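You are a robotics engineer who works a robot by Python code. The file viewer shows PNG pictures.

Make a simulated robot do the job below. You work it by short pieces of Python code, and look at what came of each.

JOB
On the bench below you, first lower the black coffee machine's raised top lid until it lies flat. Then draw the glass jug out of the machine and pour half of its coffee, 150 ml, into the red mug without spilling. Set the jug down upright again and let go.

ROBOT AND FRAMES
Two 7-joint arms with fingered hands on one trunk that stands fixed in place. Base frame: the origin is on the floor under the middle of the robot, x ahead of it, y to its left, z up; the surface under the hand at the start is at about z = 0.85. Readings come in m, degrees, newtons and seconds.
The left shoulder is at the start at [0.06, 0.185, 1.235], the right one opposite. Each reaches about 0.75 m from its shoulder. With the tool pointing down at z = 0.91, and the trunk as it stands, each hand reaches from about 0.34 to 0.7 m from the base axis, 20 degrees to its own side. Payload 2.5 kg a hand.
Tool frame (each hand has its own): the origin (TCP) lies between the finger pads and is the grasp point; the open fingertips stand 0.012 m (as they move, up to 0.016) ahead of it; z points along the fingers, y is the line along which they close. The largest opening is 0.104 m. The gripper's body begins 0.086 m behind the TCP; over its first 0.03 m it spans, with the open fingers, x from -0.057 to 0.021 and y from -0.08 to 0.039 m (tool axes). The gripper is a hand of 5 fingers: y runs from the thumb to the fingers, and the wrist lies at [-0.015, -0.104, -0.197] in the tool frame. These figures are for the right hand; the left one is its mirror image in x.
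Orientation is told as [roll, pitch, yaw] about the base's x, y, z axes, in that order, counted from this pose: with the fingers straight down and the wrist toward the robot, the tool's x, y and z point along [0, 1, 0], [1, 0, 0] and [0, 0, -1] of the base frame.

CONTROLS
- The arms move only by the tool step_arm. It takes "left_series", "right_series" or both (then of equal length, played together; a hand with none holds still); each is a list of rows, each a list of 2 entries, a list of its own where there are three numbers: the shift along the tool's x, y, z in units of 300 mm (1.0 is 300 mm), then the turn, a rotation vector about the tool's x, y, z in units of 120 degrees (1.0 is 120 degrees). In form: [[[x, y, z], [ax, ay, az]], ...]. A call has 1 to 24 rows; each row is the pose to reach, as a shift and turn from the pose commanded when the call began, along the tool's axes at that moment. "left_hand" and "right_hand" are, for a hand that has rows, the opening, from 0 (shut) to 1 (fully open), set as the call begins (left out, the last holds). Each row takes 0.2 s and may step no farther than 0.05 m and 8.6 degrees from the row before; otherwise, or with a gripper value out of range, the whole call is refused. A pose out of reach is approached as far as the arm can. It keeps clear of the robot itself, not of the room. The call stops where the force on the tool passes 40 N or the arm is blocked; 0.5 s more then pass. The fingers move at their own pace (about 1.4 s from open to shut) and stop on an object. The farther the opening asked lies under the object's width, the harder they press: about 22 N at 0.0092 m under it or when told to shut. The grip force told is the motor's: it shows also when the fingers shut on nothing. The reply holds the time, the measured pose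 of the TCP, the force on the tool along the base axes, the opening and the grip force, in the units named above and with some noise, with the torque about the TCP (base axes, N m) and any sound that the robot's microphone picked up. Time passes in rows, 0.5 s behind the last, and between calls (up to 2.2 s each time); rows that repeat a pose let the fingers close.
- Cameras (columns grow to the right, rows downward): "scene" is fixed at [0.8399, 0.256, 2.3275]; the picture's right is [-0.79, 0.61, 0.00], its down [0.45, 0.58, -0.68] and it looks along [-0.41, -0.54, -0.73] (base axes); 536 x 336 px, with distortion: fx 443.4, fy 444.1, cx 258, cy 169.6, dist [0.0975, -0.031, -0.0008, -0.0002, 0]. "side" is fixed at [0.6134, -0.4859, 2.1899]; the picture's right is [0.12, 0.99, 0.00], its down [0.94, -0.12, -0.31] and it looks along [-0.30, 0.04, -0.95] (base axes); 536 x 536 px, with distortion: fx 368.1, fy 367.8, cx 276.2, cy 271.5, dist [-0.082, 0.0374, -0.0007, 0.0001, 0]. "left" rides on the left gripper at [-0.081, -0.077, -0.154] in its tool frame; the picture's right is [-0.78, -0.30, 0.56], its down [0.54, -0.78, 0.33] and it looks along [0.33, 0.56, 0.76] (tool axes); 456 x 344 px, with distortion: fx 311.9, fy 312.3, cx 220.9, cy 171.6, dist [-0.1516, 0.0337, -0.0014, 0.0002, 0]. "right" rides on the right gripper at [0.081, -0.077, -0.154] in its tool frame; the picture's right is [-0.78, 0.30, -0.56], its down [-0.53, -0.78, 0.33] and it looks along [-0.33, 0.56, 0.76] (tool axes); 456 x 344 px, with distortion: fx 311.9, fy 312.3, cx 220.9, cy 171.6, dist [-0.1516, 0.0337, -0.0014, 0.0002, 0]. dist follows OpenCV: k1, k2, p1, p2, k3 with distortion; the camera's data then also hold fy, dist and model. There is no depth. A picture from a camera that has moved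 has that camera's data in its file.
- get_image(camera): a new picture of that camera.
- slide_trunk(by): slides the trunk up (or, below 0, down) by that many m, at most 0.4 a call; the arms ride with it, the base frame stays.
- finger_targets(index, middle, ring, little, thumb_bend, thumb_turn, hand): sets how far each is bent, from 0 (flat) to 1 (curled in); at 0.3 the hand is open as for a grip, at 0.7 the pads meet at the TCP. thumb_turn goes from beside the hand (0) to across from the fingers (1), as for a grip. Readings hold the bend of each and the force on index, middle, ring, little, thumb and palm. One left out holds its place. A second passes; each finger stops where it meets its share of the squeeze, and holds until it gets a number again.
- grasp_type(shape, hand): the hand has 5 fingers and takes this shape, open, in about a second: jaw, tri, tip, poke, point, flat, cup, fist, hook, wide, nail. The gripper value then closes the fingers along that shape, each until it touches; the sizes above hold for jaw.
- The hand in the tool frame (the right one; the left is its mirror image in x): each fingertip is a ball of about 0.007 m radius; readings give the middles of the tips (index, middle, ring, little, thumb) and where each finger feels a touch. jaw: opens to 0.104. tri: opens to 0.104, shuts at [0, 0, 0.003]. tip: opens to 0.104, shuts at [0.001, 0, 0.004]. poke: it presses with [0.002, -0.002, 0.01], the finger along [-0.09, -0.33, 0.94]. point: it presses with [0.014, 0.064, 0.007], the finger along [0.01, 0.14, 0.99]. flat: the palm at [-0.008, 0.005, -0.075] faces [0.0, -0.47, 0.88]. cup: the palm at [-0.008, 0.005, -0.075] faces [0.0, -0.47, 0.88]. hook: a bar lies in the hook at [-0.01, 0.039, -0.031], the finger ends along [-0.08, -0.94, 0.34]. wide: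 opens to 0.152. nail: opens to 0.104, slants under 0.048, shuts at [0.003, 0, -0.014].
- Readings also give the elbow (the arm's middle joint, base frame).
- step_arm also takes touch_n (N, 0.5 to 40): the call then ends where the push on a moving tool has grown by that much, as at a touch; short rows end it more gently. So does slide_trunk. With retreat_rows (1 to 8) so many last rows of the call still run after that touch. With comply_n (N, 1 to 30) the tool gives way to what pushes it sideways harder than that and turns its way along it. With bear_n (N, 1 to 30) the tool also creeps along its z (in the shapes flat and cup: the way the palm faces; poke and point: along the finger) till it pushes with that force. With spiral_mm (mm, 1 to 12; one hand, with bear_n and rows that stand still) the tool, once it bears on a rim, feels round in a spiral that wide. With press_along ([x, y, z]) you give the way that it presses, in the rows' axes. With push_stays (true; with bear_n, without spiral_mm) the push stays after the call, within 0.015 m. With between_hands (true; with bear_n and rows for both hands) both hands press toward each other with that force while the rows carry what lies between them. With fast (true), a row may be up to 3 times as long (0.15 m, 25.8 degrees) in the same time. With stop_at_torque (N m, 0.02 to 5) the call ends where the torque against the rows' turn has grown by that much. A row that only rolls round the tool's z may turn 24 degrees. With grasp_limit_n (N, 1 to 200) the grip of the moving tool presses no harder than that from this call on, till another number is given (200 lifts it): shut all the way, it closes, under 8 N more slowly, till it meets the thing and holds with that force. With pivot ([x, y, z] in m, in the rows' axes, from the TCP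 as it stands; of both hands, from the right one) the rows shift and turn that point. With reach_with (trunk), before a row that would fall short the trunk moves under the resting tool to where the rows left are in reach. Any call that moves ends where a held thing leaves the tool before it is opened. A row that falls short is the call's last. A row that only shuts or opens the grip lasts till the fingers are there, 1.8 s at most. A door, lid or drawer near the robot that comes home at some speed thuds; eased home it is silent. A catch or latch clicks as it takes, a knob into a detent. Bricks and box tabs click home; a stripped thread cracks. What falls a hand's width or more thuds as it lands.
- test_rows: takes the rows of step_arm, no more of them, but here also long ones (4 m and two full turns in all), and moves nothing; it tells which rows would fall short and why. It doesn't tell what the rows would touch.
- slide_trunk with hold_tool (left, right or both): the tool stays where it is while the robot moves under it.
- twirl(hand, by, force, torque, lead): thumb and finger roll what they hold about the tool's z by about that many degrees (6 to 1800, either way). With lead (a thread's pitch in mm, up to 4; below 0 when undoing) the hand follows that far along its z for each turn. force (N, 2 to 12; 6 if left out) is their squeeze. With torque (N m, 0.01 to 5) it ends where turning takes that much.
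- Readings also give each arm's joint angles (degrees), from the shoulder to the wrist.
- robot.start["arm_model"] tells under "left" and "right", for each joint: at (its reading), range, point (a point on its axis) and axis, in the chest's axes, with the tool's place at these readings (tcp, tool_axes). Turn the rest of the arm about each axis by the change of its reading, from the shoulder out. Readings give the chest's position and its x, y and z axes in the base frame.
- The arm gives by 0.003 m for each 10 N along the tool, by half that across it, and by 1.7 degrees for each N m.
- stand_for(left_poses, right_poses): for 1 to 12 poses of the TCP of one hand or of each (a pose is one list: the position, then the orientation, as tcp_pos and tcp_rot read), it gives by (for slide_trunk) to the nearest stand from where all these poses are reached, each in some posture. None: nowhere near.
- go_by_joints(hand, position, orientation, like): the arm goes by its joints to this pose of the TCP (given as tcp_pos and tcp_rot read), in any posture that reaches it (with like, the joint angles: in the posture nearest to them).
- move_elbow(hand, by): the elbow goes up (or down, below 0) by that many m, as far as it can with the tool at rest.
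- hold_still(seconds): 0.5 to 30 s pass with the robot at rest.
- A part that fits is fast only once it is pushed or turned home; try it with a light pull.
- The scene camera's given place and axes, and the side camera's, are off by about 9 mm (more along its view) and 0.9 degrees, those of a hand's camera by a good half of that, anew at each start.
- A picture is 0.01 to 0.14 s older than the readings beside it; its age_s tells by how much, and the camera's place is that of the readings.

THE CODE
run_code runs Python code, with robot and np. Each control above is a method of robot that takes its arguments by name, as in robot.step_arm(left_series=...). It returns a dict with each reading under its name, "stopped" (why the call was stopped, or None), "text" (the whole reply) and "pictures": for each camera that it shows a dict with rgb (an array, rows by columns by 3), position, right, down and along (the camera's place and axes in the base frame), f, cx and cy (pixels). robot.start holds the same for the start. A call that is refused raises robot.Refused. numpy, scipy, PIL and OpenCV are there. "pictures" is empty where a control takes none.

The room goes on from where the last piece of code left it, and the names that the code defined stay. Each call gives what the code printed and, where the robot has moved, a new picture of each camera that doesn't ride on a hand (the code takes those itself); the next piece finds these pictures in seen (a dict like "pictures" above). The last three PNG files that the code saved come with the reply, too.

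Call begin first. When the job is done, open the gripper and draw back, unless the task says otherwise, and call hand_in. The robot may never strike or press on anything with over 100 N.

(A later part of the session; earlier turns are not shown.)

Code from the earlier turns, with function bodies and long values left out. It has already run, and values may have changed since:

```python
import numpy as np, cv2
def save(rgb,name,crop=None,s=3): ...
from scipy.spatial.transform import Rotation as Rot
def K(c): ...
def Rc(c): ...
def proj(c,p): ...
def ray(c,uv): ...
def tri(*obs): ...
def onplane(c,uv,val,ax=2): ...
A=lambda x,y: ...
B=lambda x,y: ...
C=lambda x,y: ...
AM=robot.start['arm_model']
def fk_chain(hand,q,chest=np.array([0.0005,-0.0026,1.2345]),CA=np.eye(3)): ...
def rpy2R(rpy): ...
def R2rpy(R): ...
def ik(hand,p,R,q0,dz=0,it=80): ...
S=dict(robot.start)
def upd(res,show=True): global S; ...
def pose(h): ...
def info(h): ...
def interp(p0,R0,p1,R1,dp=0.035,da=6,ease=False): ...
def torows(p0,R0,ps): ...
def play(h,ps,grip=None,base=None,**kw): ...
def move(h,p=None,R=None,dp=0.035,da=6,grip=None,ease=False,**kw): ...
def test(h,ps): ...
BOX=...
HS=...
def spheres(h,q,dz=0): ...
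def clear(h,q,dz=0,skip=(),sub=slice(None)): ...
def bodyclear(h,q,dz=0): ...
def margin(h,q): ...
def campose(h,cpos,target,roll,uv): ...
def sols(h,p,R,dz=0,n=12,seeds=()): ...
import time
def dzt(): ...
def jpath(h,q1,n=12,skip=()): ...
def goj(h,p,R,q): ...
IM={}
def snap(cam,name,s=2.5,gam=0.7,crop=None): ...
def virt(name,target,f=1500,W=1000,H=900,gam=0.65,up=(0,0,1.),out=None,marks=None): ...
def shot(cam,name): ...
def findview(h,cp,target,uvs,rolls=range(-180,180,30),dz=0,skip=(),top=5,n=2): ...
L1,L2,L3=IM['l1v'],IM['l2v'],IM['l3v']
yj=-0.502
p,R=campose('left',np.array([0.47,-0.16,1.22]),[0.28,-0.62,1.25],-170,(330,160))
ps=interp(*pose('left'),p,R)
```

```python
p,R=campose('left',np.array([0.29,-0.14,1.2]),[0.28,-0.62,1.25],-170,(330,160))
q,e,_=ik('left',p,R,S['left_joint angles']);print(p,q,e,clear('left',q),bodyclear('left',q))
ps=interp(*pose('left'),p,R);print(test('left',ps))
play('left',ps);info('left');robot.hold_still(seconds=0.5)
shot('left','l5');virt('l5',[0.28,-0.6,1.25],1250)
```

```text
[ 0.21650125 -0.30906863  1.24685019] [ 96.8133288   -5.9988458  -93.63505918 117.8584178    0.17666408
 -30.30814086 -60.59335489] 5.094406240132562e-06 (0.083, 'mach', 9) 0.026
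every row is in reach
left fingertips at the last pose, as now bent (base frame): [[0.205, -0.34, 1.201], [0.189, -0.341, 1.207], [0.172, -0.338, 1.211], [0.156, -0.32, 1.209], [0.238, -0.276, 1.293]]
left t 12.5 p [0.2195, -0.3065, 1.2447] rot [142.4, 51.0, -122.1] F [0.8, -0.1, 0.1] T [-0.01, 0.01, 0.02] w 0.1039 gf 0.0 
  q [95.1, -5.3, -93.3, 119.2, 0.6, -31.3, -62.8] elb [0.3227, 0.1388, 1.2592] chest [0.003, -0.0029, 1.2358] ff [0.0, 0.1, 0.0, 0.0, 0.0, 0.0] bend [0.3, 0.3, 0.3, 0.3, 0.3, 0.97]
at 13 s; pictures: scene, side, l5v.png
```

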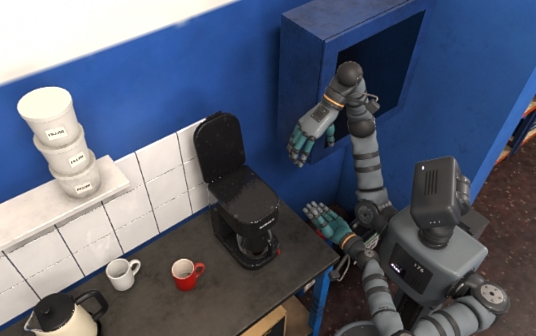

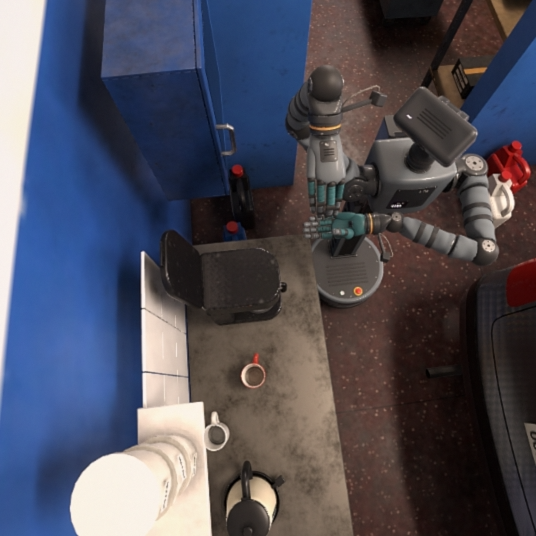

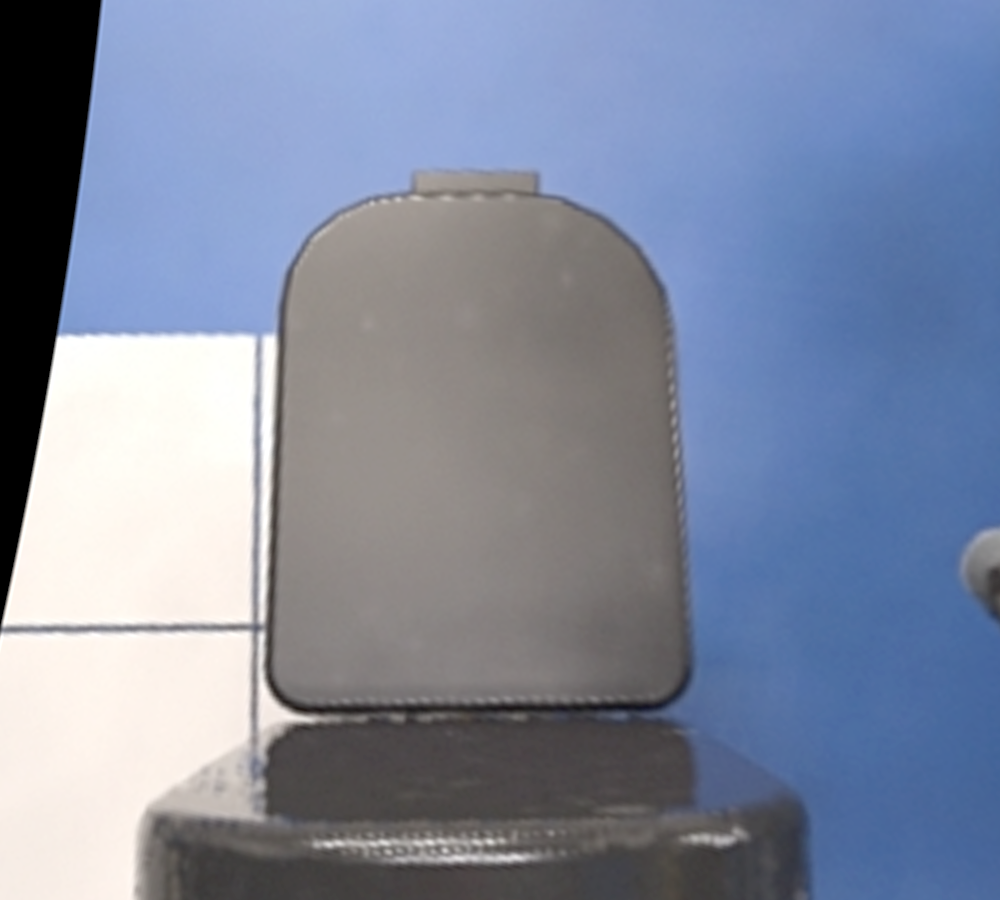

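```python
L4,L5,SC,SD=IM['l4v'],IM['l5v'],IM['sc0v'],IM['sd0v']
pts={'tab+x':[(L4,(324,147)),(L5,(413,171)),(SC,(325,98)),(SD,(138,415))],
'tab-x':[(L4,(443,160)),(L5,(539,172)),(SC,(438,54)),(SD,(145,265))],
'spotA':[(L4,(293,302)),(L5,(367,323)),(SC,(318,279)),(SD,(236,522))],
'spotB':[(L4,(482,270)),(L5,(568,277)),(SC,(487,164))],
'spotC':[(L4,(391,302)),(L5,(467,316)),(SC,(405,236)),(SD,(236,412))],
'spotD':[(L4,(574,560)),(L5,(655,570)),(SC,(575,378))],
'spotE':[(L4,(360,637)),(L5,(414,644)),(SC,(402,513))],
'tileX':[(L4,(116,616)),(L5,(257,628))],
'tileT':[(L4,(119,299)),(L5,(258,335))],
'top1':[(L4,(818,805)),(SC,(783,817)),(SD,(848,446))],
'top2':[(L4,(355,812)),(SC,(500,862)),(SD,(752,697))],
'top3':[(L4,(643,712)),(SC,(650,547)),(SD,(497,375))]}
for k,v in pts.items(): print(k,tri(*v[:2]),tri(*v))
for n,u in dict(bot=(480,712),L=(267,670),R=(692,660)).items(): print(n,onplane(L5,u,-0.668,1))
print(onplane(L5,(480,822),-0.43,1),onplane(L5,(476,193),-0.708,1))
for u in [(388,530),(882,520),(600,352),(600,722)]: print(onplane(SD,u,1.146))
```

```text
tab+x (array([ 0.3191, -0.7138,  1.3963]), [0.0007, 0.0007]) (array([ 0.315 , -0.7136,  1.3977]), [0.0044, 0.004, 0.0067, 0.0016])
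tab-x (array([ 0.2588, -0.7189,  1.3984]), [0.0003, 0.0003]) (array([ 0.2566, -0.714 ,  1.3978]), [0.0039, 0.0025, 0.0044, 0.0021])
spotA (array([ 0.3381, -0.6925,  1.3185]), [0.0, 0.0]) (array([ 0.3335, -0.6935,  1.3199]), [0.0043, 0.0048, 0.0062, 0.0034])
spotB (array([ 0.2467, -0.6988,  1.3417]), [0.0002, 0.0002]) (array([ 0.2446, -0.6956,  1.3418]), [0.0032, 0.0024, 0.0056])
spotC (array([ 0.293 , -0.6938,  1.3221]), [0.0001, 0.0001]) (array([ 0.2887, -0.6944,  1.3233]), [0.004, 0.0044, 0.006, 0.003])
spotD (array([ 0.2124, -0.6721,  1.2067]), [0.0005, 0.0005]) (array([ 0.2089, -0.675 ,  1.2075]), [0.0024, 0.003, 0.0052])
spotE (array([ 0.3146, -0.6665,  1.1758]), [0.0004, 0.0004]) (array([ 0.3106, -0.6679,  1.1771]), [0.004, 0.004, 0.0078])
tileX (array([ 0.3996, -0.7809,  1.1797]), [0.0005, 0.0005]) (array([ 0.3996, -0.7809,  1.1797]), [0.0005, 0.0005])
tileT (array([ 0.4016, -0.7762,  1.33  ]), [0.0005, 0.0005]) (array([ 0.4016, -0.7762,  1.33  ]), [0.0005, 0.0005])
top1 (array([ 0.2425, -0.4538,  1.1425]), [0.003, 0.003]) (array([ 0.2447, -0.4524,  1.1432]), [0.0022, 0.0042, 0.0022])
top2 (array([ 0.3626, -0.4981,  1.1432]), [0.0043, 0.0043]) (array([ 0.3624, -0.4996,  1.1424]), [0.004, 0.0047, 0.0009])
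top3 (array([ 0.2046, -0.6153,  1.1456]), [0.0045, 0.0045]) (array([ 0.2053, -0.6143,  1.146 ]), [0.0044, 0.0046, 0.0004])
bot [ 0.2869 -0.668   1.1481]
L [ 0.3757 -0.668   1.1655]
R [ 0.1979 -0.668   1.1694]
[ 0.2881 -0.43    1.1448] [ 0.289  -0.708   1.3845]
[ 0.2801 -0.6647  1.146 ]
[ 0.2839 -0.4392  1.146 ]
[ 0.1964 -0.5654  1.146 ]
[ 0.3732 -0.5679  1.146 ]
at 13 s; pictures: none, as the robot has not moved
```

```python
HG=np.array([0,-0.662,1.148])
def er(t): t=np.radians(t);return np.array([0,np.cos(t),np.sin(t)])
def nn(t): t=np.radians(t);return np.array([0,-np.sin(t),np.cos(t)])
def lidR(tt,al):
    a=np.radians(al);y=nn(tt);z=-er(tt)*np.cos(a)+np.array([1.,0,0])*np.sin(a);return np.array([np.cross(y,z),y,z]).T
def lidP(t,r,n,x=0.282): return HG+np.array([x,0,0])+r*er(t)+n*nn(t)
def pathik(h,ps,q0,dz=0,skip=()):
    q=np.array(q0,float);out=[]
    for p,R in ps:
        q,e,pts=ik(h,p,R,q,dz);out.append((q.copy(),e,margin(h,q),clear(h,q,dz,skip),bodyclear(h,q,dz),pts[3]))
    return out
def show(out,step=1):
    for o in out[::step]: print(o[0].round(),round(o[1],4),o[2],o[3],o[4],o[5].round(2))
for al in(15,30,45):
    ps=[(lidP(t,0.218,0.007),lidR(5+0.78*t,al)) for t in np.linspace(100,0,11)]
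    best=[]
    for q in sols('right',*ps[0],n=25):
        o=pathik('right',ps,q,0,('lid','mach'))
        if max(a[1] for a in o)<1e-3: best.append((min(min(a[2] for a in o)/20,min(a[3][0] for a in o)/.04,min(a[4] for a in o)/.04),o))
    best.sort(key=lambda a:-a[0]);print('alpha',al,len(best))
    for b in best[:3]: print(b[0]);show(b[1],5)
```

```text
code3:33: RuntimeWarning: divide by zero encountered in scalar divide
  dq=np.degrees(dq);dq*=min(1,20/np.abs(dq).max())
alpha 15 0
alpha 30 0
alpha 45 0
at 13 s; pictures: none, as the robot has not moved
```

```python
import warnings;warnings.filterwarnings('ignore')
for al in(20,45):
  for t,tt in[(100,83),(100,60),(60,50),(30,30),(0,5),(0,30)]:
    p,R=lidP(t,0.218,0.007),lidR(tt,al)
    ss=sols('right',p,R,n=15);ss.sort(key=lambda q:-margin('right',q))
    w=p+R@[-0.015,-0.104,-0.197]
    print(al,t,tt,w.round(3),np.linalg.norm(w-[0.059,-0.186,1.235]).round(3),len(ss),[(q.round().tolist(),margin('right',q)) for q in ss[:2]])
```

```text
20 100 83 [ 0.201 -0.582  1.527] 0.512 10 [([134.0, 40.0, 43.0, 36.0, -81.0, -79.0, 7.0], 33.8), ([132.0, 43.0, 36.0, 36.0, -72.0, -82.0, 8.0], 32.8)]
20 100 60 [ 0.201 -0.527  1.465] 0.435 14 [([115.0, 24.0, 56.0, 77.0, -66.0, -60.0, -23.0], 46.9), ([89.0, 48.0, 28.0, 77.0, -30.0, -86.0, 0.0], 29.0)]
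20 60 50 [ 0.201 -0.364  1.411] 0.288 13 [([87.0, 6.0, 42.0, 123.0, -54.0, -78.0, -28.0], 21.4), ([93.0, -1.0, 47.0, 123.0, -57.0, -71.0, -34.0], 21.4)]
20 30 30 [ 0.201 -0.269  1.263] 0.166 0 []
20 0 5 [ 0.201 -0.256  1.067] 0.23 9 [([-16.0, -16.0, 29.0, 137.0, -118.0, -32.0, 96.0], 6.6), ([-16.0, -17.0, 30.0, 137.0, -120.0, -31.0, 97.0], 5.7)]
20 0 30 [ 0.201 -0.236  1.155] 0.17 0 []
45 100 83 [ 0.132 -0.588  1.477] 0.475 11 [([43.0, 117.0, -19.0, 60.0, 88.0, -63.0, 60.0], 29.5), ([-28.0, 93.0, 102.0, 60.0, -138.0, 89.0, -132.0], 26.0)]
45 100 60 [ 0.132 -0.552  1.421] 0.417 11 [([120.0, 29.0, 63.0, 84.0, -42.0, -71.0, -34.0], 43.9), ([106.0, 106.0, -55.0, 84.0, 49.0, -64.0, 56.0], 40.5)]
45 60 50 [ 0.132 -0.397  1.372] 0.262 10 [([-25.0, 65.0, 88.0, 129.0, 31.0, -90.0, 62.0], 14.8), ([95.0, 11.0, 56.0, 129.0, -28.0, -92.0, -36.0], 14.8)]
45 30 30 [ 0.132 -0.313  1.237] 0.147 0 []
45 0 5 [ 0.132 -0.307  1.063] 0.223 10 [([-32.0, -7.0, 41.0, 139.0, -126.0, -19.0, 140.0], 5.3), ([75.0, -10.0, 137.0, 139.0, 80.0, -103.0, -97.0], 5.3)]
45 0 30 [ 0.132 -0.281  1.129] 0.16 0 []
at 13 s; pictures: none, as the robot has not moved
```

```python
def rank(h,ps,dz=0,skip=(),n=25,top=3,step=5):
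    best=[]
    for q in sols(h,*ps[0],dz,n=n):
        o=pathik(h,ps,q,dz,skip)
        if max(a[1] for a in o)<1e-3: best.append((min(min(a[2] for a in o)/20,min(a[3][0] for a in o)/.04,min(a[4] for a in o)/.04),o))
    best.sort(key=lambda a:-a[0]);print('n',len(best))
    for b in best[:top]: print(round(b[0],2));show(b[1],step)
    return best
for al,t1,t0_ in[(0,72,15),(-10,68,15),(-10,68,30)]:
    ps=[(lidP(t,0.218,0.007,0.30),lidR(t0_+(t1-t0_)*t/100,al)) for t in np.linspace(100,0,21)]
    print(al,t1,t0_);rank('right',ps,0,('lid','mach'))
```

```text
0 72 15
n 7
-0.03
[116.  51. -10.  37. -37. -90.  15.] 0.0 25.2 (-0.001, 'wall', 10) 0.132 [ 0.21 -0.39  1.33]
[  79.   54.   -1.   89.  -32. -110.   13.] 0.0 4.6 (0.1, 'wall', 10) 0.139 [ 0.22 -0.4   1.22]
[  54.   46.    4.  120.  -46. -115.   12.] 0.0 0.1 (0.066, 'handle', 21) 0.125 [ 0.22 -0.38  1.14]
[  25.   42.   -3.  136.  -63. -114.   26.] 0.0 1.1 (0.058, 'handle', 21) 0.114 [ 0.16 -0.37  1.06]
[   1.   41.  -14.  129.  -83. -112.   55.] 0.0 2.7 (0.057, 'handle', 11) 0.11 [ 0.08 -0.36  1.03]
-0.03
[115.  48.  -1.  37. -46. -88.  13.] 0.0 27.1 (-0.001, 'wall', 10) 0.128 [ 0.21 -0.39  1.33]
[  80.   46.    7.   89.  -42. -105.    6.] 0.0 9.5 (0.1, 'wall', 10) 0.129 [ 0.25 -0.38  1.22]
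[  54.   42.    6.  120.  -49. -112.    9.] 0.0 3.1 (0.058, 'handle', 21) 0.119 [ 0.23 -0.37  1.14]
[  25.   38.   -1.  136.  -65. -110.   25.] 0.0 4.7 (0.054, 'handle', 21) 0.106 [ 0.17 -0.35  1.05]
[  -1.   37.  -11.  129.  -85. -108.   54.] 0.0 6.6 (0.057, 'handle', 11) 0.102 [ 0.08 -0.35  1.02]
-0.03
[ 117.   54.  -18.   37.  150.   91. -162.] 0.0001 9.5 (-0.001, 'wall', 10) 0.134 [ 0.2  -0.4   1.33]
[  80.   60.   -9.   89.  158.  114. -160.] 0.0 1.4 (0.1, 'wall', 10) 0.146 [ 0.2  -0.42  1.23]
[  54.   46.    4.  120.  134.  115. -168.] 0.0001 0.0 (0.066, 'handle', 21) 0.125 [ 0.22 -0.38  1.14]
[  25.   42.   -3.  136.  117.  114. -154.] 0.0 1.1 (0.058, 'handle', 21) 0.114 [ 0.16 -0.37  1.06]
[   1.   41.  -14.  129.   97.  112. -125.] 0.0 2.6 (0.057, 'handle', 11) 0.11 [ 0.08 -0.36  1.03]
-10 68 15
n 11
0.0
[117.  54. -35.  34. -25. -92.  21.] 0.0 23.3 (0.001, 'wall', 9) 0.134 [ 0.2  -0.4   1.33]
[  84.   63.  -22.   85.  -24. -115.   21.] 0.0 0.1 (0.102, 'wall', 9) 0.148 [ 0.19 -0.42  1.24]
[  55.   46.   -2.  114.  -54. -115.   10.] 0.0 0.0 (0.068, 'handle', 21) 0.125 [ 0.22 -0.38  1.14]
[  30.   40.   -8.  128.  -72. -115.   22.] 0.0 0.0 (0.045, 'handle', 21) 0.11 [ 0.18 -0.36  1.07]
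[   8.   38.  -16.  121.  -88. -115.   47.] 0.0 0.0 (0.057, 'handle', 11) 0.102 [ 0.11 -0.35  1.02]
0.0
[124.  58. -58.  35.  -7. -93.  26.] 0.0002 21.7 (0.001, 'wall', 9) 0.138 [ 0.18 -0.41  1.33]
[  84.   62.  -22.   85.  -24. -115.   21.] 0.0 0.2 (0.102, 'wall', 9) 0.148 [ 0.19 -0.42  1.24]
[  55.   46.   -2.  114.  -54. -115.   10.] 0.0 0.0 (0.068, 'handle', 21) 0.125 [ 0.22 -0.38  1.14]
[  30.   40.   -8.  128.  -72. -115.   22.] 0.0 0.0 (0.045, 'handle', 21) 0.11 [ 0.18 -0.36  1.07]
[   8.   38.  -16.  121.  -88. -115.   47.] 0.0 0.0 (0.057, 'handle', 11) 0.102 [ 0.11 -0.35  1.02]
0.0
[113.  49. -12.  34. -45. -88.  15.] 0.0 27.0 (0.001, 'wall', 9) 0.128 [ 0.22 -0.39  1.32]
[  79.   51.   -5.   85.  -41. -108.   10.] 0.0 6.6 (0.102, 'wall', 9) 0.135 [ 0.23 -0.4   1.22]
[  55.   46.   -2.  114.  -54. -115.   10.] 0.0 0.0 (0.068, 'handle', 21) 0.125 [ 0.22 -0.38  1.14]
[  30.   40.   -8.  128.  -72. -115.   22.] 0.0 0.0 (0.045, 'handle', 21) 0.11 [ 0.18 -0.36  1.07]
[   8.   38.  -16.  121.  -88. -115.   47.] 0.0 0.0 (0.057, 'handle', 11) 0.102 [ 0.11 -0.35  1.02]
-10 68 30
n 9
0.03
[114.  40.  18.  34. -74. -80.  11.] 0.0001 32.4 (0.001, 'wall', 9) 0.117 [ 0.24 -0.36  1.33]
[ 87.  27.  21.  81. -72. -89.  -5.] 0.0 26.5 (0.1, 'wall', 9) 0.103 [ 0.3  -0.31  1.24]
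[ 66.  17.  17. 110. -76. -92.  -7.] 0.0 23.3 (0.112, 'handle', 21) 0.081 [ 0.3  -0.27  1.15]
[ 41.   9.  10. 126. -84. -91.   6.] 0.0 17.9 (0.101, 'handle', 21) 0.045 [ 0.25 -0.23  1.05]
[ 14.   6.   5. 126. -93. -89.  34.] 0.0 17.6 (0.063, 'handle', 11) 0.025 [ 0.14 -0.22  0.98]
0.0
[118.  55. -37.  34. -24. -92.  21.] 0.0 23.1 (0.001, 'wall', 9) 0.135 [ 0.2  -0.4   1.33]
[  86.   58.  -18.   81.  -29. -114.   17.] 0.0 0.5 (0.1, 'wall', 9) 0.143 [ 0.21 -0.41  1.24]
[  62.   40.    1.  109.  -57. -115.    4.] 0.0 0.0 (0.076, 'handle', 21) 0.118 [ 0.25 -0.36  1.16]
[  39.   32.   -3.  126.  -71. -115.   11.] 0.0 0.0 (0.03, 'handle', 21) 0.095 [ 0.22 -0.33  1.07]
[  15.   30.   -9.  126.  -81. -114.   36.] 0.0 0.6 (0.063, 'handle', 11) 0.086 [ 0.14 -0.32  1.01]
0.0
[122.  57. -51.  34. -12. -93.  24.] 0.0001 22.0 (0.001, 'wall', 9) 0.137 [ 0.19 -0.4   1.33]
[  86.   58.  -18.   81.  -29. -114.   16.] 0.0 0.6 (0.1, 'wall', 9) 0.143 [ 0.21 -0.41  1.24]
[  62.   40.    1.  109.  -57. -115.    4.] 0.0 0.0 (0.076, 'handle', 21) 0.118 [ 0.25 -0.36  1.16]
[  39.   32.   -3.  126.  -71. -115.   11.] 0.0 0.0 (0.03, 'handle', 21) 0.095 [ 0.22 -0.33  1.07]
[  15.   30.   -9.  126.  -81. -114.   36.] 0.0 0.6 (0.063, 'handle', 11) 0.086 [ 0.14 -0.32  1.01]
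at 13 s; pictures: none, as the robot has not moved
```

```python
p,R=campose('left',np.array([0.50,0.10,1.22]),[0.28,-0.6,1.22],-170,(330,160))
q,e,_=ik('left',p,R,S['left_joint angles']);print(p,q,e,clear('left',q),bodyclear('left',q))
ps=interp(*pose('left'),p,R);print(test('left',ps))
play('left',ps);info('left')
FT=[]
for b in [0,0.15,0.3,0.45,0.6,0.7,0.85,1.0]:
    res=upd(robot.finger_targets(index=b,middle=b,ring=b,little=b,thumb_bend=0,thumb_turn=0,hand='left'))
    print(b,S['left_bend'],S['left_fingertips'],S['left_finger forces']);FT.append((S['left_bend'],S['left_fingertips']))
upd(robot.finger_targets(index=0,middle=0,ring=0,little=0,hand='left'))
TT=[]
for tt,tb in [(0,0.5),(0,1),(0.5,1),(0.5,0.5),(0.5,0),(1,0),(1,0.3),(1,0.5),(1,0.7),(1,1)]:
    res=upd(robot.finger_targets(thumb_bend=tb,thumb_turn=tt,hand='left'))
    print(tt,tb,S['left_bend'][4:],S['left_fingertips'][4],S['left_finger forces']);TT.append((S['left_bend'],S['left_fingertips']))
upd(robot.grasp_type(shape='hook',hand='left'));print(S['left_bend'],S['left_fingertips'],S['left_grip_width'])
```

```text
[ 0.38093813 -0.04549399  1.24893062] [ 102.27301081   45.53219574 -101.13891387   99.34042057   -1.52198742
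   56.54367101  -64.92987958] 4.1685301722422097e-05 (0.082, 'car', 21) 0.12
every row is in reach
left fingertips at the last pose, as now bent (base frame): [[0.359, -0.069, 1.201], [0.344, -0.066, 1.207], [0.328, -0.059, 1.211], [0.318, -0.037, 1.211], [0.406, -0.027, 1.3]]
left t 15.3 p [0.3809, -0.0438, 1.251] rot [137.5, 56.0, -142.8] F [0.2, 0.4, -0.5] T [0.0, 0.0, 0.0] w 0.1039 gf 0.0 
  q [101.9, 46.3, -100.4, 100.4, -1.9, 56.3, -64.7] elb [0.2582, 0.3699, 1.2735] chest [0.0028, -0.0006, 1.2357] ff [0.1, 0.1, 0.0, 0.0, 0.1, 0.1] bend [0.3, 0.3, 0.3, 0.3, 0.3, 0.97]
0 [0.17, 0.07, 0.0, 0.09, 0.04, 0.69] [[-0.0097, 0.0775, -0.0086], [0.0092, 0.0974, -0.0123], [0.0323, 0.0966, -0.022], [0.0509, 0.0708, -0.0302], [-0.0483, -0.0791, -0.0177]] [0.1, 0.1, 0.1, 0.0, 0.0, 0.0]
0.15 [0.15, 0.15, 0.05, 0.15, 0.07, 0.32] [[-0.0095, 0.0779, -0.0063], [0.0101, 0.0853, -0.0031], [0.0307, 0.0894, -0.0162], [0.0477, 0.0662, -0.0266], [-0.0891, -0.064, -0.0484]] [0.0, 0.0, 0.1, 0.0, 0.0, 0.1]
0.3 [0.31, 0.3, 0.22, 0.3, 0.08, 0.04] [[-0.0061, 0.0581, 0.0035], [0.0108, 0.0603, 0.0043], [0.0285, 0.0706, -0.0024], [0.0438, 0.0558, -0.0186], [-0.107, -0.0466, -0.0847]] [0.0, 0.1, 0.0, 0.0, 0.0, 0.1]
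0.45 [0.39, 0.45, 0.4, 0.44, 0.06, 0.0] [[-0.0062, 0.0472, 0.0054], [0.0108, 0.0396, 0.0033], [0.0281, 0.0459, 0.0018], [0.0428, 0.042, -0.0131], [-0.1081, -0.0443, -0.0888]] [0.1, 0.0, 0.1, 0.1, 0.0, 0.0]
0.6 [0.6, 0.6, 0.6, 0.46, 0.06, 0.0] [[-0.006, 0.0198, 0.004], [0.0114, 0.0202, 0.0043], [0.0282, 0.0199, -0.0006], [0.0426, 0.0391, -0.0121], [-0.1081, -0.0443, -0.0888]] [0.0, 0.1, 0.0, 0.0, 0.1, 0.0]
0.7 [0.7, 0.7, 0.7, 0.53, 0.05, 0.0] [[-0.006, 0.0072, 0.0038], [0.0108, 0.0073, 0.0038], [0.0268, 0.007, 0.0003], [0.0414, 0.0269, -0.009], [-0.1065, -0.0443, -0.0892]] [0.2, 0.0, 0.0, 0.0, 0.1, 0.0]
0.85 [0.77, 0.79, 0.8, 0.66, 0.05, 0.0] [[-0.0045, -0.007, -0.0069], [0.0096, -0.0118, -0.013], [0.0248, -0.0132, -0.0175], [0.0411, 0.0105, -0.01], [-0.1068, -0.0448, -0.0883]] [0.0, 0.0, 0.1, 0.0, 0.0, 0.0]
1.0 [0.83, 0.9, 0.91, 0.72, 0.05, 0.0] [[-0.0048, -0.0169, -0.0213], [0.0102, -0.02, -0.0373], [0.0231, -0.0228, -0.0441], [0.0397, -0.0005, -0.0122], [-0.1068, -0.0448, -0.0883]] [0.0, 0.1, 0.0, 0.1, 0.0, 0.1]
0 0.5 [0.4, 0.12] [-0.0999, -0.006, -0.0708] [0.0, 0.0, 0.0, 0.0, 0.0, 0.0]
0 1 [0.99, 0.23] [-0.0449, 0.0441, -0.0561] [0.1, 0.0, 0.0, 0.0, 0.0, 0.1]
0.5 1 [0.99, 0.05] [-0.0394, 0.0417, -0.0494] [0.1, 0.0, 0.0, 0.0, 0.0, 0.0]
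0.5 0.5 [0.52, 0.3] [-0.0817, -0.0244, -0.0307] [0.0, 0.1, 0.0, 0.0, 0.0, 0.0]
0.5 0 [0.11, 0.47] [-0.072, -0.0702, -0.028] [0.0, 0.0, 0.0, 0.1, 0.0, 0.0]
1 0 [0.05, 0.83] [-0.0211, -0.0786, -0.0082] [0.1, 0.0, 0.0, 0.0, 0.1, 0.0]
1 0.3 [0.31, 0.99] [0.0004, -0.0602, 0.002] [0.0, 0.1, 0.0, 0.0, 0.0, 0.0]
1 0.5 [0.32, 1.0] [0.0019, -0.0489, 0.0037] [0.0, 0.0, 0.0, 0.0, 0.0, 0.0]
1 0.7 [0.32, 1.0] [0.0026, -0.0184, 0.0058] [0.1, 0.0, 0.0, 0.0, 0.0, 0.0]
1 1 [0.77, 0.94] [-0.0039, 0.0129, -0.0018] [0.1, 0.1, 0.0, 0.1, 0.0, 0.0]
[0.58, 0.49, 0.53, 0.62, 0.34, 0.13] [[-0.0078, 0.0341, -0.0166], [0.0111, 0.0392, -0.0078], [0.0277, 0.035, -0.0135], [0.0473, 0.0257, -0.0279], [-0.0496, 0.049, -0.0419]] 0.04
at 41 s; pictures: scene, side
```

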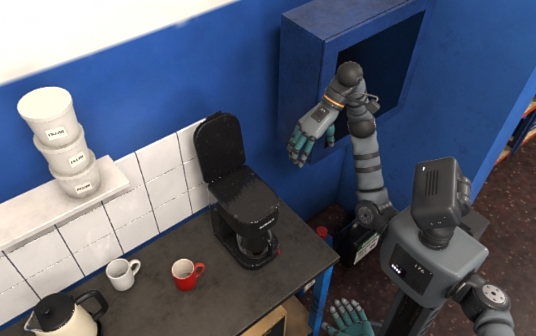

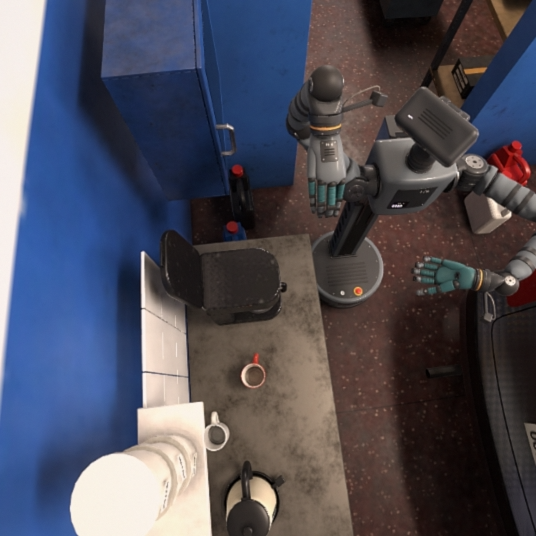

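```python
upd(robot.hold_still(seconds=0.5));print(S['left_bend'],S['left_fingertips'],S['left_grip_width'])
upd(robot.slide_trunk(by=0.05));info('right')
def lidpose(t,r=0.22,n=0.007): return lidP(t,r,n,0.29),lidR(18+60*t/100,-8+14*t/100)
pre=(lidP(100,0.275,0.0,0.29),lidpose(100)[1])
ps=[pre]+[lidpose(t) for t in np.linspace(100,0,20)]
b=rank('right',ps,dzt(),('lid','mach','wall'),n=40,top=4)
```

```text
[0.59, 0.53, 0.58, 0.67, 0.74, 0.14] [[-0.0078, 0.0341, -0.0166], [0.0105, 0.0361, -0.0099], [0.0275, 0.031, -0.0157], [0.0465, 0.0214, -0.0301], [-0.0506, 0.0482, -0.0409]] 0.04
right t 42.6 p [0.2153, -0.3172, 1.5302] rot [0.2, 0.0, -0.1] F [0.9, -1.2, -0.1] T [-0.01, -0.01, -0.01] w 0.104 gf 0.0 
  q [20.0, 142.5, 33.1, 61.8, 134.5, -115.0, 6.2] elb [-0.0011, -0.3436, 1.4968] chest [0.0036, -0.0005, 1.2825] ff [0.0, 0.1, 0.0, 0.1, 0.0, 0.1] bend [0.3, 0.3, 0.3, 0.3, 0.3, 0.97]
n 9
0.14
[136.  48.  -3.  15. -52. -83.  19.] 0.0001 13.2 (0.192, 'cab', 21) 0.125 [ 0.17 -0.38  1.43]
[  75.   46.   17.   90.  -39. -106.    5.] 0.0 8.5 (0.171, 'handle', 21) 0.13 [ 0.24 -0.38  1.25]
[  49.   38.   14.  122.  -49. -112.    7.] 0.0 2.7 (0.084, 'handle', 21) 0.112 [ 0.23 -0.36  1.16]
[  20.   32.    1.  135.  -70. -110.   25.] 0.0 5.2 (0.08, 'handle', 21) 0.092 [ 0.16 -0.33  1.07]
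[  -1.   29.  -11.  120.  -90. -110.   56.] 0.0 4.8 (0.058, 'handle', 11) 0.083 [ 0.08 -0.31  1.04]
0.0
[137.  50. -25.  15. -31. -85.  21.] 0.0002 13.3 (0.187, 'cab', 21) 0.127 [ 0.17 -0.39  1.43]
[  70.   63.    3.   90.  -15. -115.   23.] 0.0 0.0 (0.178, 'cab', 21) 0.151 [ 0.18 -0.43  1.26]
[  48.   42.   13.  122.  -46. -115.   10.] 0.0 0.1 (0.089, 'handle', 21) 0.118 [ 0.22 -0.37  1.16]
[  20.   36.   -0.  135.  -68. -114.   27.] 0.0 1.5 (0.081, 'handle', 21) 0.1 [ 0.15 -0.34  1.08]
[  -0.   33.  -14.  120.  -88. -114.   56.] 0.0 1.1 (0.058, 'handle', 11) 0.091 [ 0.08 -0.33  1.05]
0.0
[137.  50. -24.  15. -32. -85.  21.] 0.0002 13.4 (0.187, 'cab', 21) 0.127 [ 0.17 -0.39  1.43]
[  70.   63.    3.   90.  -15. -115.   23.] 0.0 0.0 (0.178, 'cab', 21) 0.151 [ 0.18 -0.43  1.26]
[  48.   42.   13.  122.  -46. -115.   10.] 0.0 0.1 (0.089, 'handle', 21) 0.118 [ 0.22 -0.37  1.16]
[  20.   36.   -0.  135.  -68. -114.   27.] 0.0 1.5 (0.081, 'handle', 21) 0.1 [ 0.15 -0.34  1.08]
[  -0.   33.  -14.  120.  -88. -114.   56.] 0.0 1.1 (0.058, 'handle', 11) 0.091 [ 0.08 -0.33  1.05]
0.0
[ 137.   50.  -26.   16.  149.   85. -159.] 0.0002 12.8 (0.187, 'cab', 21) 0.127 [ 0.17 -0.39  1.43]
[  70.   62.    4.   90.  163.  115. -159.] 0.0 0.3 (0.183, 'cab', 21) 0.15 [ 0.18 -0.43  1.26]
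[  48.   42.   13.  122.  134.  115. -170.] 0.0 0.1 (0.089, 'handle', 21) 0.118 [ 0.22 -0.37  1.16]
[  20.   36.   -0.  135.  112.  114. -153.] 0.0 1.5 (0.081, 'handle', 21) 0.1 [ 0.15 -0.34  1.08]
[  -0.   32.  -14.  120.   92.  114. -124.] 0.0 1.2 (0.058, 'handle', 11) 0.09 [ 0.08 -0.33  1.05]
at 43 s; pictures: scene, side
```

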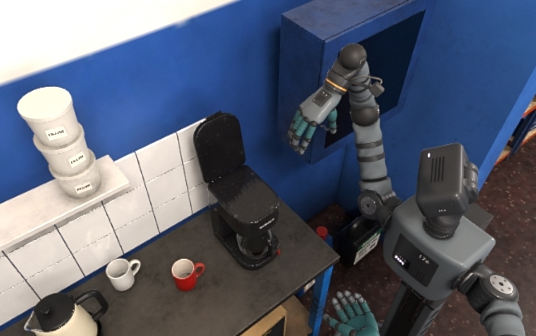

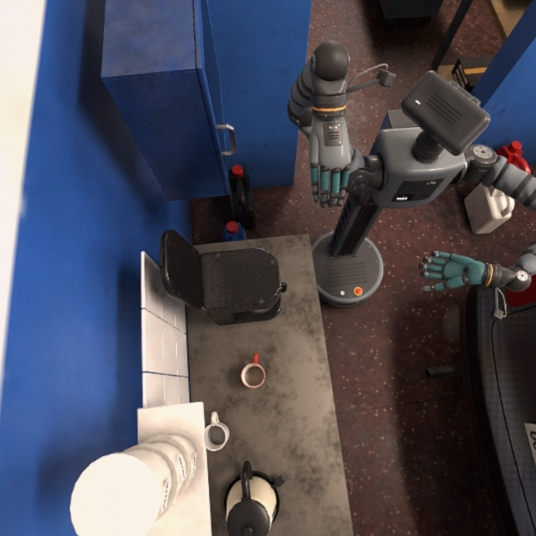

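```python
p1,R1=np.array([0.29,-0.56,1.45]),lidR(60,5)
q1,e,_=ik('right',p1,R1,[120,25,25,70,-65,-75,0],dzt());print(q1,e)
jpath('right',q1,14)
o=pathik('right',interp(p1,R1,*pre)+ps,q1,dzt(),('lid','mach','wall'));show(o,2)
```

```text
[ 98.41249212  16.13045913  24.2773018   92.02232703 -74.57252358
 -90.49945315 -13.28883424] 1.0264439305905621e-05
0.0 [ 0.214 -0.314  1.531] (0.127, 'cab', 21) 0.108
0.08 [ 0.212 -0.393  1.518] (0.091, 'cab', 21) 0.123
0.15 [ 0.21  -0.466  1.496] (0.062, 'cab', 21) 0.138
0.23 [ 0.213 -0.531  1.468] (0.041, 'cab', 24) 0.152
0.31 [ 0.22  -0.584  1.438] (0.038, 'cab', 21) 0.162
0.38 [ 0.233 -0.626  1.409] (0.016, 'lid', 10) 0.167
0.46 [ 0.251 -0.655  1.385] (-0.006, 'lid', 10) 0.167
0.54 [ 0.27  -0.673  1.369] (-0.012, 'lid', 9) 0.163
0.62 [ 0.29  -0.678  1.362] (-0.012, 'lid', 9) 0.155
0.69 [ 0.308 -0.672  1.366] (-0.012, 'lid', 9) 0.143
0.77 [ 0.319 -0.656  1.378] (-0.007, 'lid', 10) 0.13
0.85 [ 0.321 -0.631  1.399] (0.014, 'lid', 10) 0.116
0.92 [ 0.313 -0.598  1.424] (0.04, 'lid', 10) 0.101
1.0 [ 0.293 -0.558  1.45 ] (0.076, 'lid', 10) 0.084
[102.  20.  27.  84. -73. -89. -11.] 0.0 25.7 (0.259, 'cab', 3) 0.09 [ 0.3  -0.29  1.35]
[111.  29.  30.  64. -73. -86.  -4.] 0.0001 28.7 (0.243, 'cab', 27) 0.102 [ 0.27 -0.33  1.38]
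[137.  44.  23.  15. -79. -80.  17.] 0.0002 13.4 (0.197, 'cab', 21) 0.122 [ 0.17 -0.38  1.43]
[111.  40.  36.  49. -69. -82.   2.] 0.0 33.3 (0.235, 'shelf', 14) 0.12 [ 0.24 -0.37  1.37]
[ 99.  31.  38.  73. -67. -84.  -7.] 0.0 31.1 (0.245, 'cab', 27) 0.108 [ 0.28 -0.33  1.33]
[ 89.  23.  37.  90. -67. -84. -11.] 0.0 30.5 (0.223, 'handle', 21) 0.098 [ 0.3 -0.3  1.3]
[ 80.  16.  35. 105. -68. -84. -14.] 0.0 31.2 (0.196, 'handle', 21) 0.086 [ 0.31 -0.27  1.25]
[ 69.   9.  32. 117. -69. -82. -13.] 0.0 27.0 (0.172, 'handle', 21) 0.071 [ 0.31 -0.24  1.2 ]
[ 57.   3.  29. 127. -72. -78.  -8.] 0.0 17.3 (0.158, 'handle', 21) 0.051 [ 0.29 -0.21  1.15]
[ 42.  -3.  25. 133. -77. -73.   1.] 0.0 11.1 (0.16, 'handle', 21) 0.022 [ 0.25 -0.18  1.1 ]
[ 27.  -7.  20. 135. -85. -69.  17.] 0.0 9.1 (0.162, 'handle', 11) -0.007 [ 0.2  -0.16  1.05]
[ 13.  -9.  16. 132. -96. -67.  36.] 0.0 11.8 (0.121, 'handle', 11) -0.024 [ 0.14 -0.15  1.03]
[   3.   -8.   14.  125. -106.  -70.   55.] 0.0 14.7 (0.079, 'handle', 11) -0.021 [ 0.09 -0.15  1.02]
at 43 s; pictures: none, as the robot has not moved
```

```python
def jclear(h,q1,n=16,skip=()):
    q0=np.array(S[h+'_joint angles']);c=[];dev=0
    pa=fk_chain(h,q0,np.array(S['chest position']))[0];pb=fk_chain(h,q1,np.array(S['chest position']))[0]
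    for t in np.linspace(0,1,n):
        q=q0+(np.array(q1)-q0)*t;pp=fk_chain(h,q,np.array(S['chest position']))[0]
        u=np.clip((pp-pa)@(pb-pa)/((pb-pa)@(pb-pa)),0,1);dev=max(dev,np.linalg.norm(pa+u*(pb-pa)-pp))
        c.append((clear(h,q,dzt(),skip),bodyclear(h,q,dzt()),pp[2]))
    return min(a[0] for a in c),min(a[1] for a in c),round(dev,3),round(min(pa[2],pb[2])-min(a[2] for a in c),3)
for pp_,yaw,tt in[([0.42,-0.35,1.48],45,70),([0.42,-0.35,1.48],70,70),([0.38,-0.42,1.5],45,70),([0.45,-0.3,1.45],80,80),([0.38,-0.45,1.5],30,70)]:
    R_=Rot.from_euler('z',yaw,degrees=True).as_matrix()@lidR(tt,0)
    for q0 in([120,25,25,70,-65,-75,0],[110,60,0,70,-10,-90,0]):
        q,e,_=ik('right',np.array(pp_),R_,q0,dzt());print(pp_,yaw,q.round(),round(e,4),jclear('right',q))
```

```text
[0.42, -0.35, 1.48] 45 [ 109.   -8.   22.   82.  -68. -112.  -22.] 0.0001 ((-0.02, 'lid', 5), 0.038, np.float64(0.322), np.float64(0.181))
[0.42, -0.35, 1.48] 45 [ 109.   -6.   20.   82.  -65. -114.  -21.] 0.0 ((-0.02, 'lid', 5), 0.041, np.float64(0.321), np.float64(0.183))
[0.42, -0.35, 1.48] 70 [ 117.   -7.   37.   83.  -59. -115.  -42.] 0.0 ((-0.013, 'lid', 5), 0.033, np.float64(0.308), np.float64(0.149))
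[0.42, -0.35, 1.48] 70 [ 128.   54.  -57.   83.   61. -114.   30.] 0.0001 ((0.019, 'cab', 24), 0.108, np.float64(0.231), np.float64(0.139))
[0.38, -0.42, 1.5] 45 [ 117.    2.   26.   78.  -65. -111.  -30.] 0.0 ((-0.02, 'lid', 5), 0.048, np.float64(0.278), np.float64(0.175))
[0.38, -0.42, 1.5] 45 [ 115.    6.   20.   78.  -59. -115.  -28.] 0.0 ((-0.02, 'lid', 5), 0.056, np.float64(0.276), np.float64(0.177))
[0.45, -0.3, 1.45] 80 [ 120.  -14.   49.   76.  -67. -114.  -43.] 0.0 ((-0.02, 'lid', 5), 0.021, np.float64(0.338), np.float64(0.141))
[0.45, -0.3, 1.45] 80 [ 127.   48.  -62.   76.   71. -111.   29.] 0.0 ((0.022, 'cab', 24), 0.108, np.float64(0.235), np.float64(0.12))
[0.38, -0.45, 1.5] 30 [ 115.    5.   23.   72.  -71. -105.  -18.] 0.0 ((-0.028, 'lid', 3), 0.054, np.float64(0.275), np.float64(0.189))
[0.38, -0.45, 1.5] 30 [ 112.   14.   10.   72.  -57. -114.  -13.] 0.0001 ((-0.023, 'lid', 3), 0.07, np.float64(0.27), np.float64(0.193))
at 43 s; pictures: none, as the robot has not moved
```

```python
pth=interp(*pose('right'),p1,R1)
print(len(pth));o=pathik('right',pth+interp(p1,R1,*pre)+ps,S['right_joint angles'],dzt(),('lid','mach','wall'));show(o,2)
print(test('right',[(p1,R1),pre,lidpose(100),lidpose(80),lidpose(60),lidpose(40),lidpose(20),lidpose(0)]))
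```

```text
16
[  22.  141.   31.   65.  130. -112.    9.] 0.0 3.1 (0.122, 'cab', 21) 0.109 [-0.01 -0.35  1.49]
[  26.  140.   26.   72.  122. -107.   14.] 0.0 7.1 (0.113, 'cab', 21) 0.112 [-0.02 -0.35  1.48]
[  30.  139.   22.   79.  114. -102.   22.] 0.0 8.2 (0.108, 'cab', 21) 0.113 [-0.03 -0.36  1.47]
[ 32. 138.  17.  85. 106. -98.  30.] 0.0 8.6 (0.105, 'cab', 21) 0.114 [-0.03 -0.36  1.47]
[ 33. 138.  11.  90.  98. -95.  40.] 0.0 8.5 (0.104, 'cab', 21) 0.115 [-0.04 -0.36  1.47]
[ 31. 139.   7.  94.  90. -92.  50.] 0.0 7.9 (0.105, 'cab', 21) 0.115 [-0.03 -0.36  1.47]
[ 28. 140.   2.  95.  83. -91.  62.] 0.0 7.2 (0.107, 'cab', 21) 0.114 [-0.02 -0.36  1.48]
[ 21. 140.  -1.  94.  76. -91.  74.] 0.0 6.5 (0.112, 'cab', 21) 0.115 [ 0.   -0.36  1.48]
[ 16. 138.  -3.  84.  74. -88.  74.] 0.0 9.4 (0.107, 'cab', 21) 0.121 [ 0.02 -0.37  1.48]
[  9. 132.  -2.  64.  78. -83.  61.] 0.0001 14.7 (0.105, 'cab', 21) 0.129 [ 0.05 -0.39  1.47]
[-22. 131.  12.  15.  94. -78.  33.] 0.0002 13.5 (0.17, 'cab', 21) 0.127 [ 0.15 -0.39  1.44]
[  1. 123.  -1.  49.  81. -76.  53.] 0.0 23.9 (0.1, 'cab', 21) 0.142 [ 0.08 -0.41  1.43]
[ 15. 125.  -9.  73.  72. -81.  67.] 0.0001 21.6 (0.08, 'cab', 21) 0.139 [ 0.04 -0.41  1.44]
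[ 20. 129. -13.  90.  67. -85.  79.] 0.0 18.2 (0.078, 'cab', 21) 0.135 [ 0.02 -0.4   1.45]
[ 21. 132. -14. 105.  63. -91.  91.] 0.0 15.1 (0.085, 'cab', 21) 0.13 [ 0.01 -0.39  1.46]
[ 17. 134. -13. 117.  59. -97. 103.] 0.0 12.9 (0.095, 'cab', 21) 0.127 [ 0.02 -0.38  1.47]
[   8.  135.   -9.  127.   57. -106.  116.] 0.0 8.8 (0.111, 'cab', 21) 0.125 [ 0.05 -0.38  1.47]
[  -6.  137.   -4.  133.   58. -115.  132.] 0.0002 0.0 (0.145, 'cab', 21) 0.121 [ 0.1  -0.37  1.48]
[ -23.  147.   -2.  135.   66. -115.  151.] 0.0048 0.0 (0.162, 'handle', 11) 0.101 [ 0.16 -0.33  1.48]
[ -34.  147.   -3.  133.   65. -115.  161.] 0.0383 0.0 (0.123, 'handle', 11) 0.099 [ 0.2  -0.33  1.46]
[ -48.  147.   -3.  127.   65. -115.  169.] 0.0661 0.0 (0.082, 'handle', 11) 0.1 [ 0.24 -0.33  1.42]
right hand would fall short: row 7, 8 (row 7: joint 2, 6 at its end (1 is at the shoulder); short by 0.026 m and 4.0 degrees; another posture of the arm reaches the last pose; with reach_with the robot looks for a place from which the rows are in reach)
right fingertips at the last pose, as now bent (base frame): [[0.294, -0.463, 1.21], [0.277, -0.462, 1.212], [0.261, -0.456, 1.213], [0.249, -0.436, 1.218], [0.288, -0.426, 1.099]]
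at 43 s; pictures: scene, side
```

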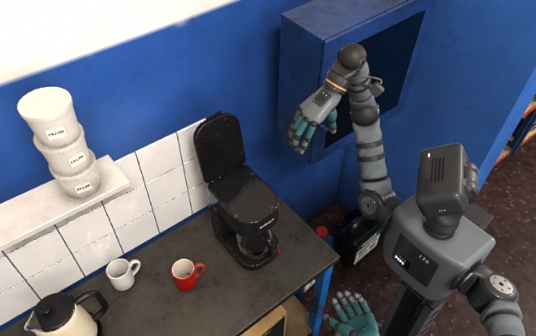

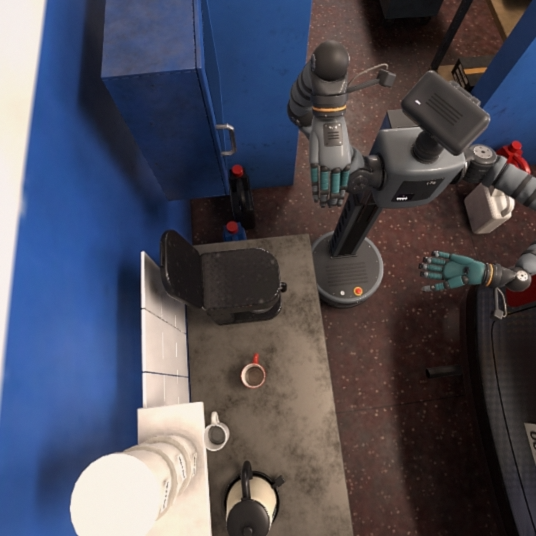

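```python
from scipy.optimize import minimize
def otherclear(h,q,dz):
    o='left' if h=='right' else 'right'
    a=spheres(h,q,dz);b=OS
    return float((np.linalg.norm(a[:,None,:3]-b[None,:,:3],axis=2)-a[:,None,3]-b[None,:,3]).min())
def clr_all(h,q,dz,skip=()):
    s=spheres(h,q,dz);ds=[]
    for k,(lo,hi) in BOX.items():
        if k in skip: continue
        ds.append((np.linalg.norm(np.maximum(0,np.maximum(np.array(lo)-s[:,:3],s[:,:3]-np.array(hi))),axis=1)-s[:,3]).min())
    s2=np.vstack([s[:len(HS)],s[len(HS)+3:]]);bs=[]
    for lo,hi in[([-0.09,-0.125,1.0+dz],[0.125,0.125,1.31+dz]),([-0.06,-0.1,1.3+dz],[0.14,0.1,1.52+dz]),([-0.12,-0.06,0],[0.02,0.06,1.1+dz])]:
        bs.append((np.linalg.norm(np.maximum(0,np.maximum(np.array(lo)-s2[:,:3],s2[:,:3]-np.array(hi))),axis=1)-s2[:,3]).min())
    oc=(np.linalg.norm(s[:,None,:3]-OS[None,:,:3],axis=2)-s[:,None,3]-OS[None,:,3]).min()
    return min(ds),min(bs),oc
def planj(h,qg,nw=3,want=0.10,skip=(),init=None):
    global OS
    o='left' if h=='right' else 'right';dz=dzt();OS=spheres(o,S[o+'_joint angles'],dz)
    q0=np.array(S[h+'_joint angles']);lo,hi=np.array(AM[h]['range']).T
    def path(x): return np.vstack([q0,x.reshape(-1,7)*100,qg])
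    def cost(x):
        W=path(x);c=(np.diff(W,axis=0)**2).sum()/1e4
        for a,b in zip(W[:-1],W[1:]):
            for t in(0.33,0.67,1):
                d,bb,oc=clr_all(h,a+(b-a)*t,dz,skip)
                c+=300*(max(0,want-d)**2+max(0,0.06-bb)**2+max(0,0.08-oc)**2)
        return c
    x0=(np.linspace(q0,qg,nw+2)[1:-1] if init is None else np.array(init,float)).ravel()/100
    r_=minimize(cost,x0,method='L-BFGS-B',bounds=list(zip(np.tile(lo+8,nw)/100,np.tile(hi-8,nw)/100)),options=dict(maxiter=40,eps=1e-3))
    W=path(r_.x)
    for a,b in zip(W[:-1],W[1:]):
        cs=np.array([clr_all(h,a+(b-a)*t,dz,skip) for t in np.linspace(0,1,8)])
        print(b.round(),fk_chain(h,b,np.array(S['chest position']))[0].round(3),cs.min(0).round(3))
    return W
p1,R1=np.array([0.30,-0.52,1.45]),lidR(55,5)
q1,e,_=ik('right',p1,R1,[95,30,15,95,-60,-95,0],dzt());print(q1,e)
t0=time.time();W=planj('right',q1,init=[[50,110,-20,75,80,-80,0],[90,70,-40,80,20,-70,0],[100,40,-10,90,-30,-80,0]]);print(time.time()-t0)
```

```text
[  88.84181312   23.76987388    9.15152471  100.83327731  -64.83712488
 -104.53722169   -8.87037522] 0.00017770551944173082
[  20.   81.   27.   85.   94. -100.    8.] [ 0.37  -0.439  1.249] [0.058 0.108 0.23 ]
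[ 74.  80.  18.  99.  46. -96.   4.] [ 0.287 -0.554  1.511] [0.084 0.166 0.23 ]
[  98.   60.   10.  101.   -8. -100.   -2.] [ 0.202 -0.613  1.542] [0.093 0.148 0.23 ]
[  89.   24.    9.  101.  -65. -105.   -9.] [ 0.303 -0.518  1.45 ] [0.101 0.097 0.163]
9.79693055152893
at 43 s; pictures: none, as the robot has not moved
```

```python
def checkW(h,W,skip=()):
    global OS
    o='left' if h=='right' else 'right';OS=spheres(o,S[o+'_joint angles'],dzt());ok=9
    W=[np.array(S[h+'_joint angles'])]+[np.array(w,float) for w in W]
    for a,b in zip(W[:-1],W[1:]):
        cs=np.array([clr_all(h,a+(b-a)*t,dzt(),skip) for t in np.linspace(0,1,10)])
        print(b.round(),fk_chain(h,b,np.array(S['chest position']))[0].round(3),cs.min(0).round(3));ok=min(ok,cs[:,0].min())
    return ok
def runW(h,W):
    for w in W:
        p,R,_,_=fk_chain(h,np.array(w,float),np.array(S['chest position']),np.array(S['chest axes']).T)
        res=goj(h,p,R,w)
        if res.get('stopped') or np.abs(np.array(S[h+'_joint angles'])-w).max()>15: print('deviation');return False
    return True
Wp=[[45,112,30,85,100,-100,8],[74,76,22,99,50,-96,4],[98,55,14,101,-10,-100,-2],q1]
if checkW('right',Wp)>0.07: runW('right',Wp)
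```

```text
[  45.  112.   30.   85.  100. -100.    8.] [ 0.243 -0.443  1.5  ] [0.037 0.108 0.23 ]
[ 74.  76.  22.  99.  50. -96.   4.] [ 0.299 -0.536  1.514] [0.033 0.153 0.23 ]
[  98.   55.   14.  101.  -10. -100.   -2.] [ 0.226 -0.607  1.538] [0.085 0.141 0.228]
[  89.   24.    9.  101.  -65. -105.   -9.] [ 0.303 -0.518  1.45 ] [0.103 0.097 0.163]
at 43 s; pictures: none, as the robot has not moved
```

```python
W=planj('right',q1,nw=4,want=0.10,init=[[10,115,50,70,100,-80,8],[20,80,70,80,80,-70,0],[65,55,45,90,30,-70,0],[90,40,20,100,-20,-90,0]])
for a,b in zip(W[:-1],W[1:]): print([clear('right',a+(b-a)*t,dzt()) for t in(.25,.5,.75,1)])
```

```text
[ -8. 119.  24.  76. 103. -98.   7.] [ 0.346 -0.467  1.288] [0.1   0.108 0.23 ]
[ 24.  81.  20.  92.  70. -83.   7.] [ 0.429 -0.501  1.269] [0.07  0.145 0.23 ]
[ 74.  80.  15. 103.  30. -84.   5.] [ 0.263 -0.584  1.564] [0.087 0.166 0.23 ]
[ 94.  65.  10. 104. -17. -92.  -2.] [ 0.146 -0.628  1.559] [0.094 0.153 0.23 ]
[  89.   24.    9.  101.  -65. -105.   -9.] [ 0.303 -0.518  1.45 ] [0.099 0.097 0.163]
[(0.114, 'cab', 21), (0.109, 'cab', 21), (0.109, 'cab', 21), (0.1, 'mach', 9)]
[(0.084, 'cab', 21), (0.071, 'cab', 21), (0.072, 'cab', 21), (0.087, 'cab', 21)]
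[(0.088, 'lid', 5), (0.093, 'mach', 21), (0.098, 'cab', 21), (0.098, 'cab', 21)]
[(0.098, 'mach', 21), (0.094, 'mach', 21), (0.095, 'mach', 21), (0.099, 'cab', 5)]
[(0.1, 'mach', 21), (0.105, 'mach', 21), (0.111, 'lid', 10), (0.106, 'lid', 10)]
at 43 s; pictures: none, as the robot has not moved
```

```python
W2=[]
for a,b in zip(W[:-1],W[1:]): W2+=[(a+b)/2,b]
runW('right',W2)
```

```text
right t 44.6 p [0.3076, -0.3985, 1.4264] rot [-2.6, 12.1, -9.7] F [0.0, -0.8, -0.7] T [0.02, 0.0, 0.0] w 0.1036 gf 0.1 
  q [6.9, 130.2, 28.1, 70.8, 118.9, -106.1, 7.6] elb [0.0578, -0.384, 1.4675] chest [0.0042, -0.0013, 1.2868] ff [0.0, 0.0, 0.1, 0.0, 0.0, 0.1] bend [0.3, 0.3, 0.3, 0.3, 0.3, 0.97]
right t 45.7 p [0.3468, -0.4677, 1.2903] rot [-11.1, 23.8, -17.3] F [-0.4, -0.5, -0.5] T [-0.02, 0.0, -0.02] w 0.1036 gf 0.1 
  q [-7.4, 119.0, 23.5, 76.6, 103.5, -98.3, 7.6] elb [0.096, -0.4171, 1.4207] chest [0.0044, -0.0017, 1.2868] ff [0.0, 0.0, 0.0, 0.0, 0.0, 0.0] bend [0.3, 0.3, 0.3, 0.3, 0.3, 0.97]
right t 47.1 p [0.3717, -0.5072, 1.2681] rot [-6.3, 5.8, -15.4] F [-0.4, -0.9, 0.6] T [0.01, 0.01, 0.0] w 0.1036 gf 0.0 
  q [9.2, 101.3, 19.6, 84.3, 87.8, -89.7, 7.7] elb [0.071, -0.446, 1.3484] chest [0.0039, -0.0019, 1.2863] ff [0.0, 0.0, 0.0, 0.0, 0.1, 0.1] bend [0.3, 0.3, 0.3, 0.3, 0.3, 0.97]
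right t 49.0 p [0.4295, -0.5029, 1.2707] rot [-2.4, -14.5, -12.9] F [0.7, -0.7, -1.1] T [0.01, -0.02, 0.01] w 0.1036 gf 0.1 
  q [19.0, 81.9, 23.5, 93.3, 70.4, -82.0, 8.4] elb [0.09, -0.452, 1.2648] chest [0.0039, -0.0018, 1.2893] ff [0.0, 0.0, 0.0, 0.0, 0.0, 0.0] bend [0.3, 0.3, 0.3, 0.3, 0.3, 0.97]
right t 51.5 p [0.3904, -0.5513, 1.4351] rot [-12.6, -41.1, -20.3] F [0.8, 0.3, -0.1] T [-0.03, -0.01, 0.02] w 0.1036 gf 0.0 
  q [34.6, 137.2, -26.1, 96.9, 92.7, -27.3, 27.7] elb [-0.0349, -0.3742, 1.4503] chest [0.0035, -0.0019, 1.2843] ff [0.0, 0.0, 0.1, 0.1, 0.0, 0.0] bend [0.3, 0.3, 0.3, 0.3, 0.3, 0.97]
deviation
at 51 s; pictures: scene, side
```

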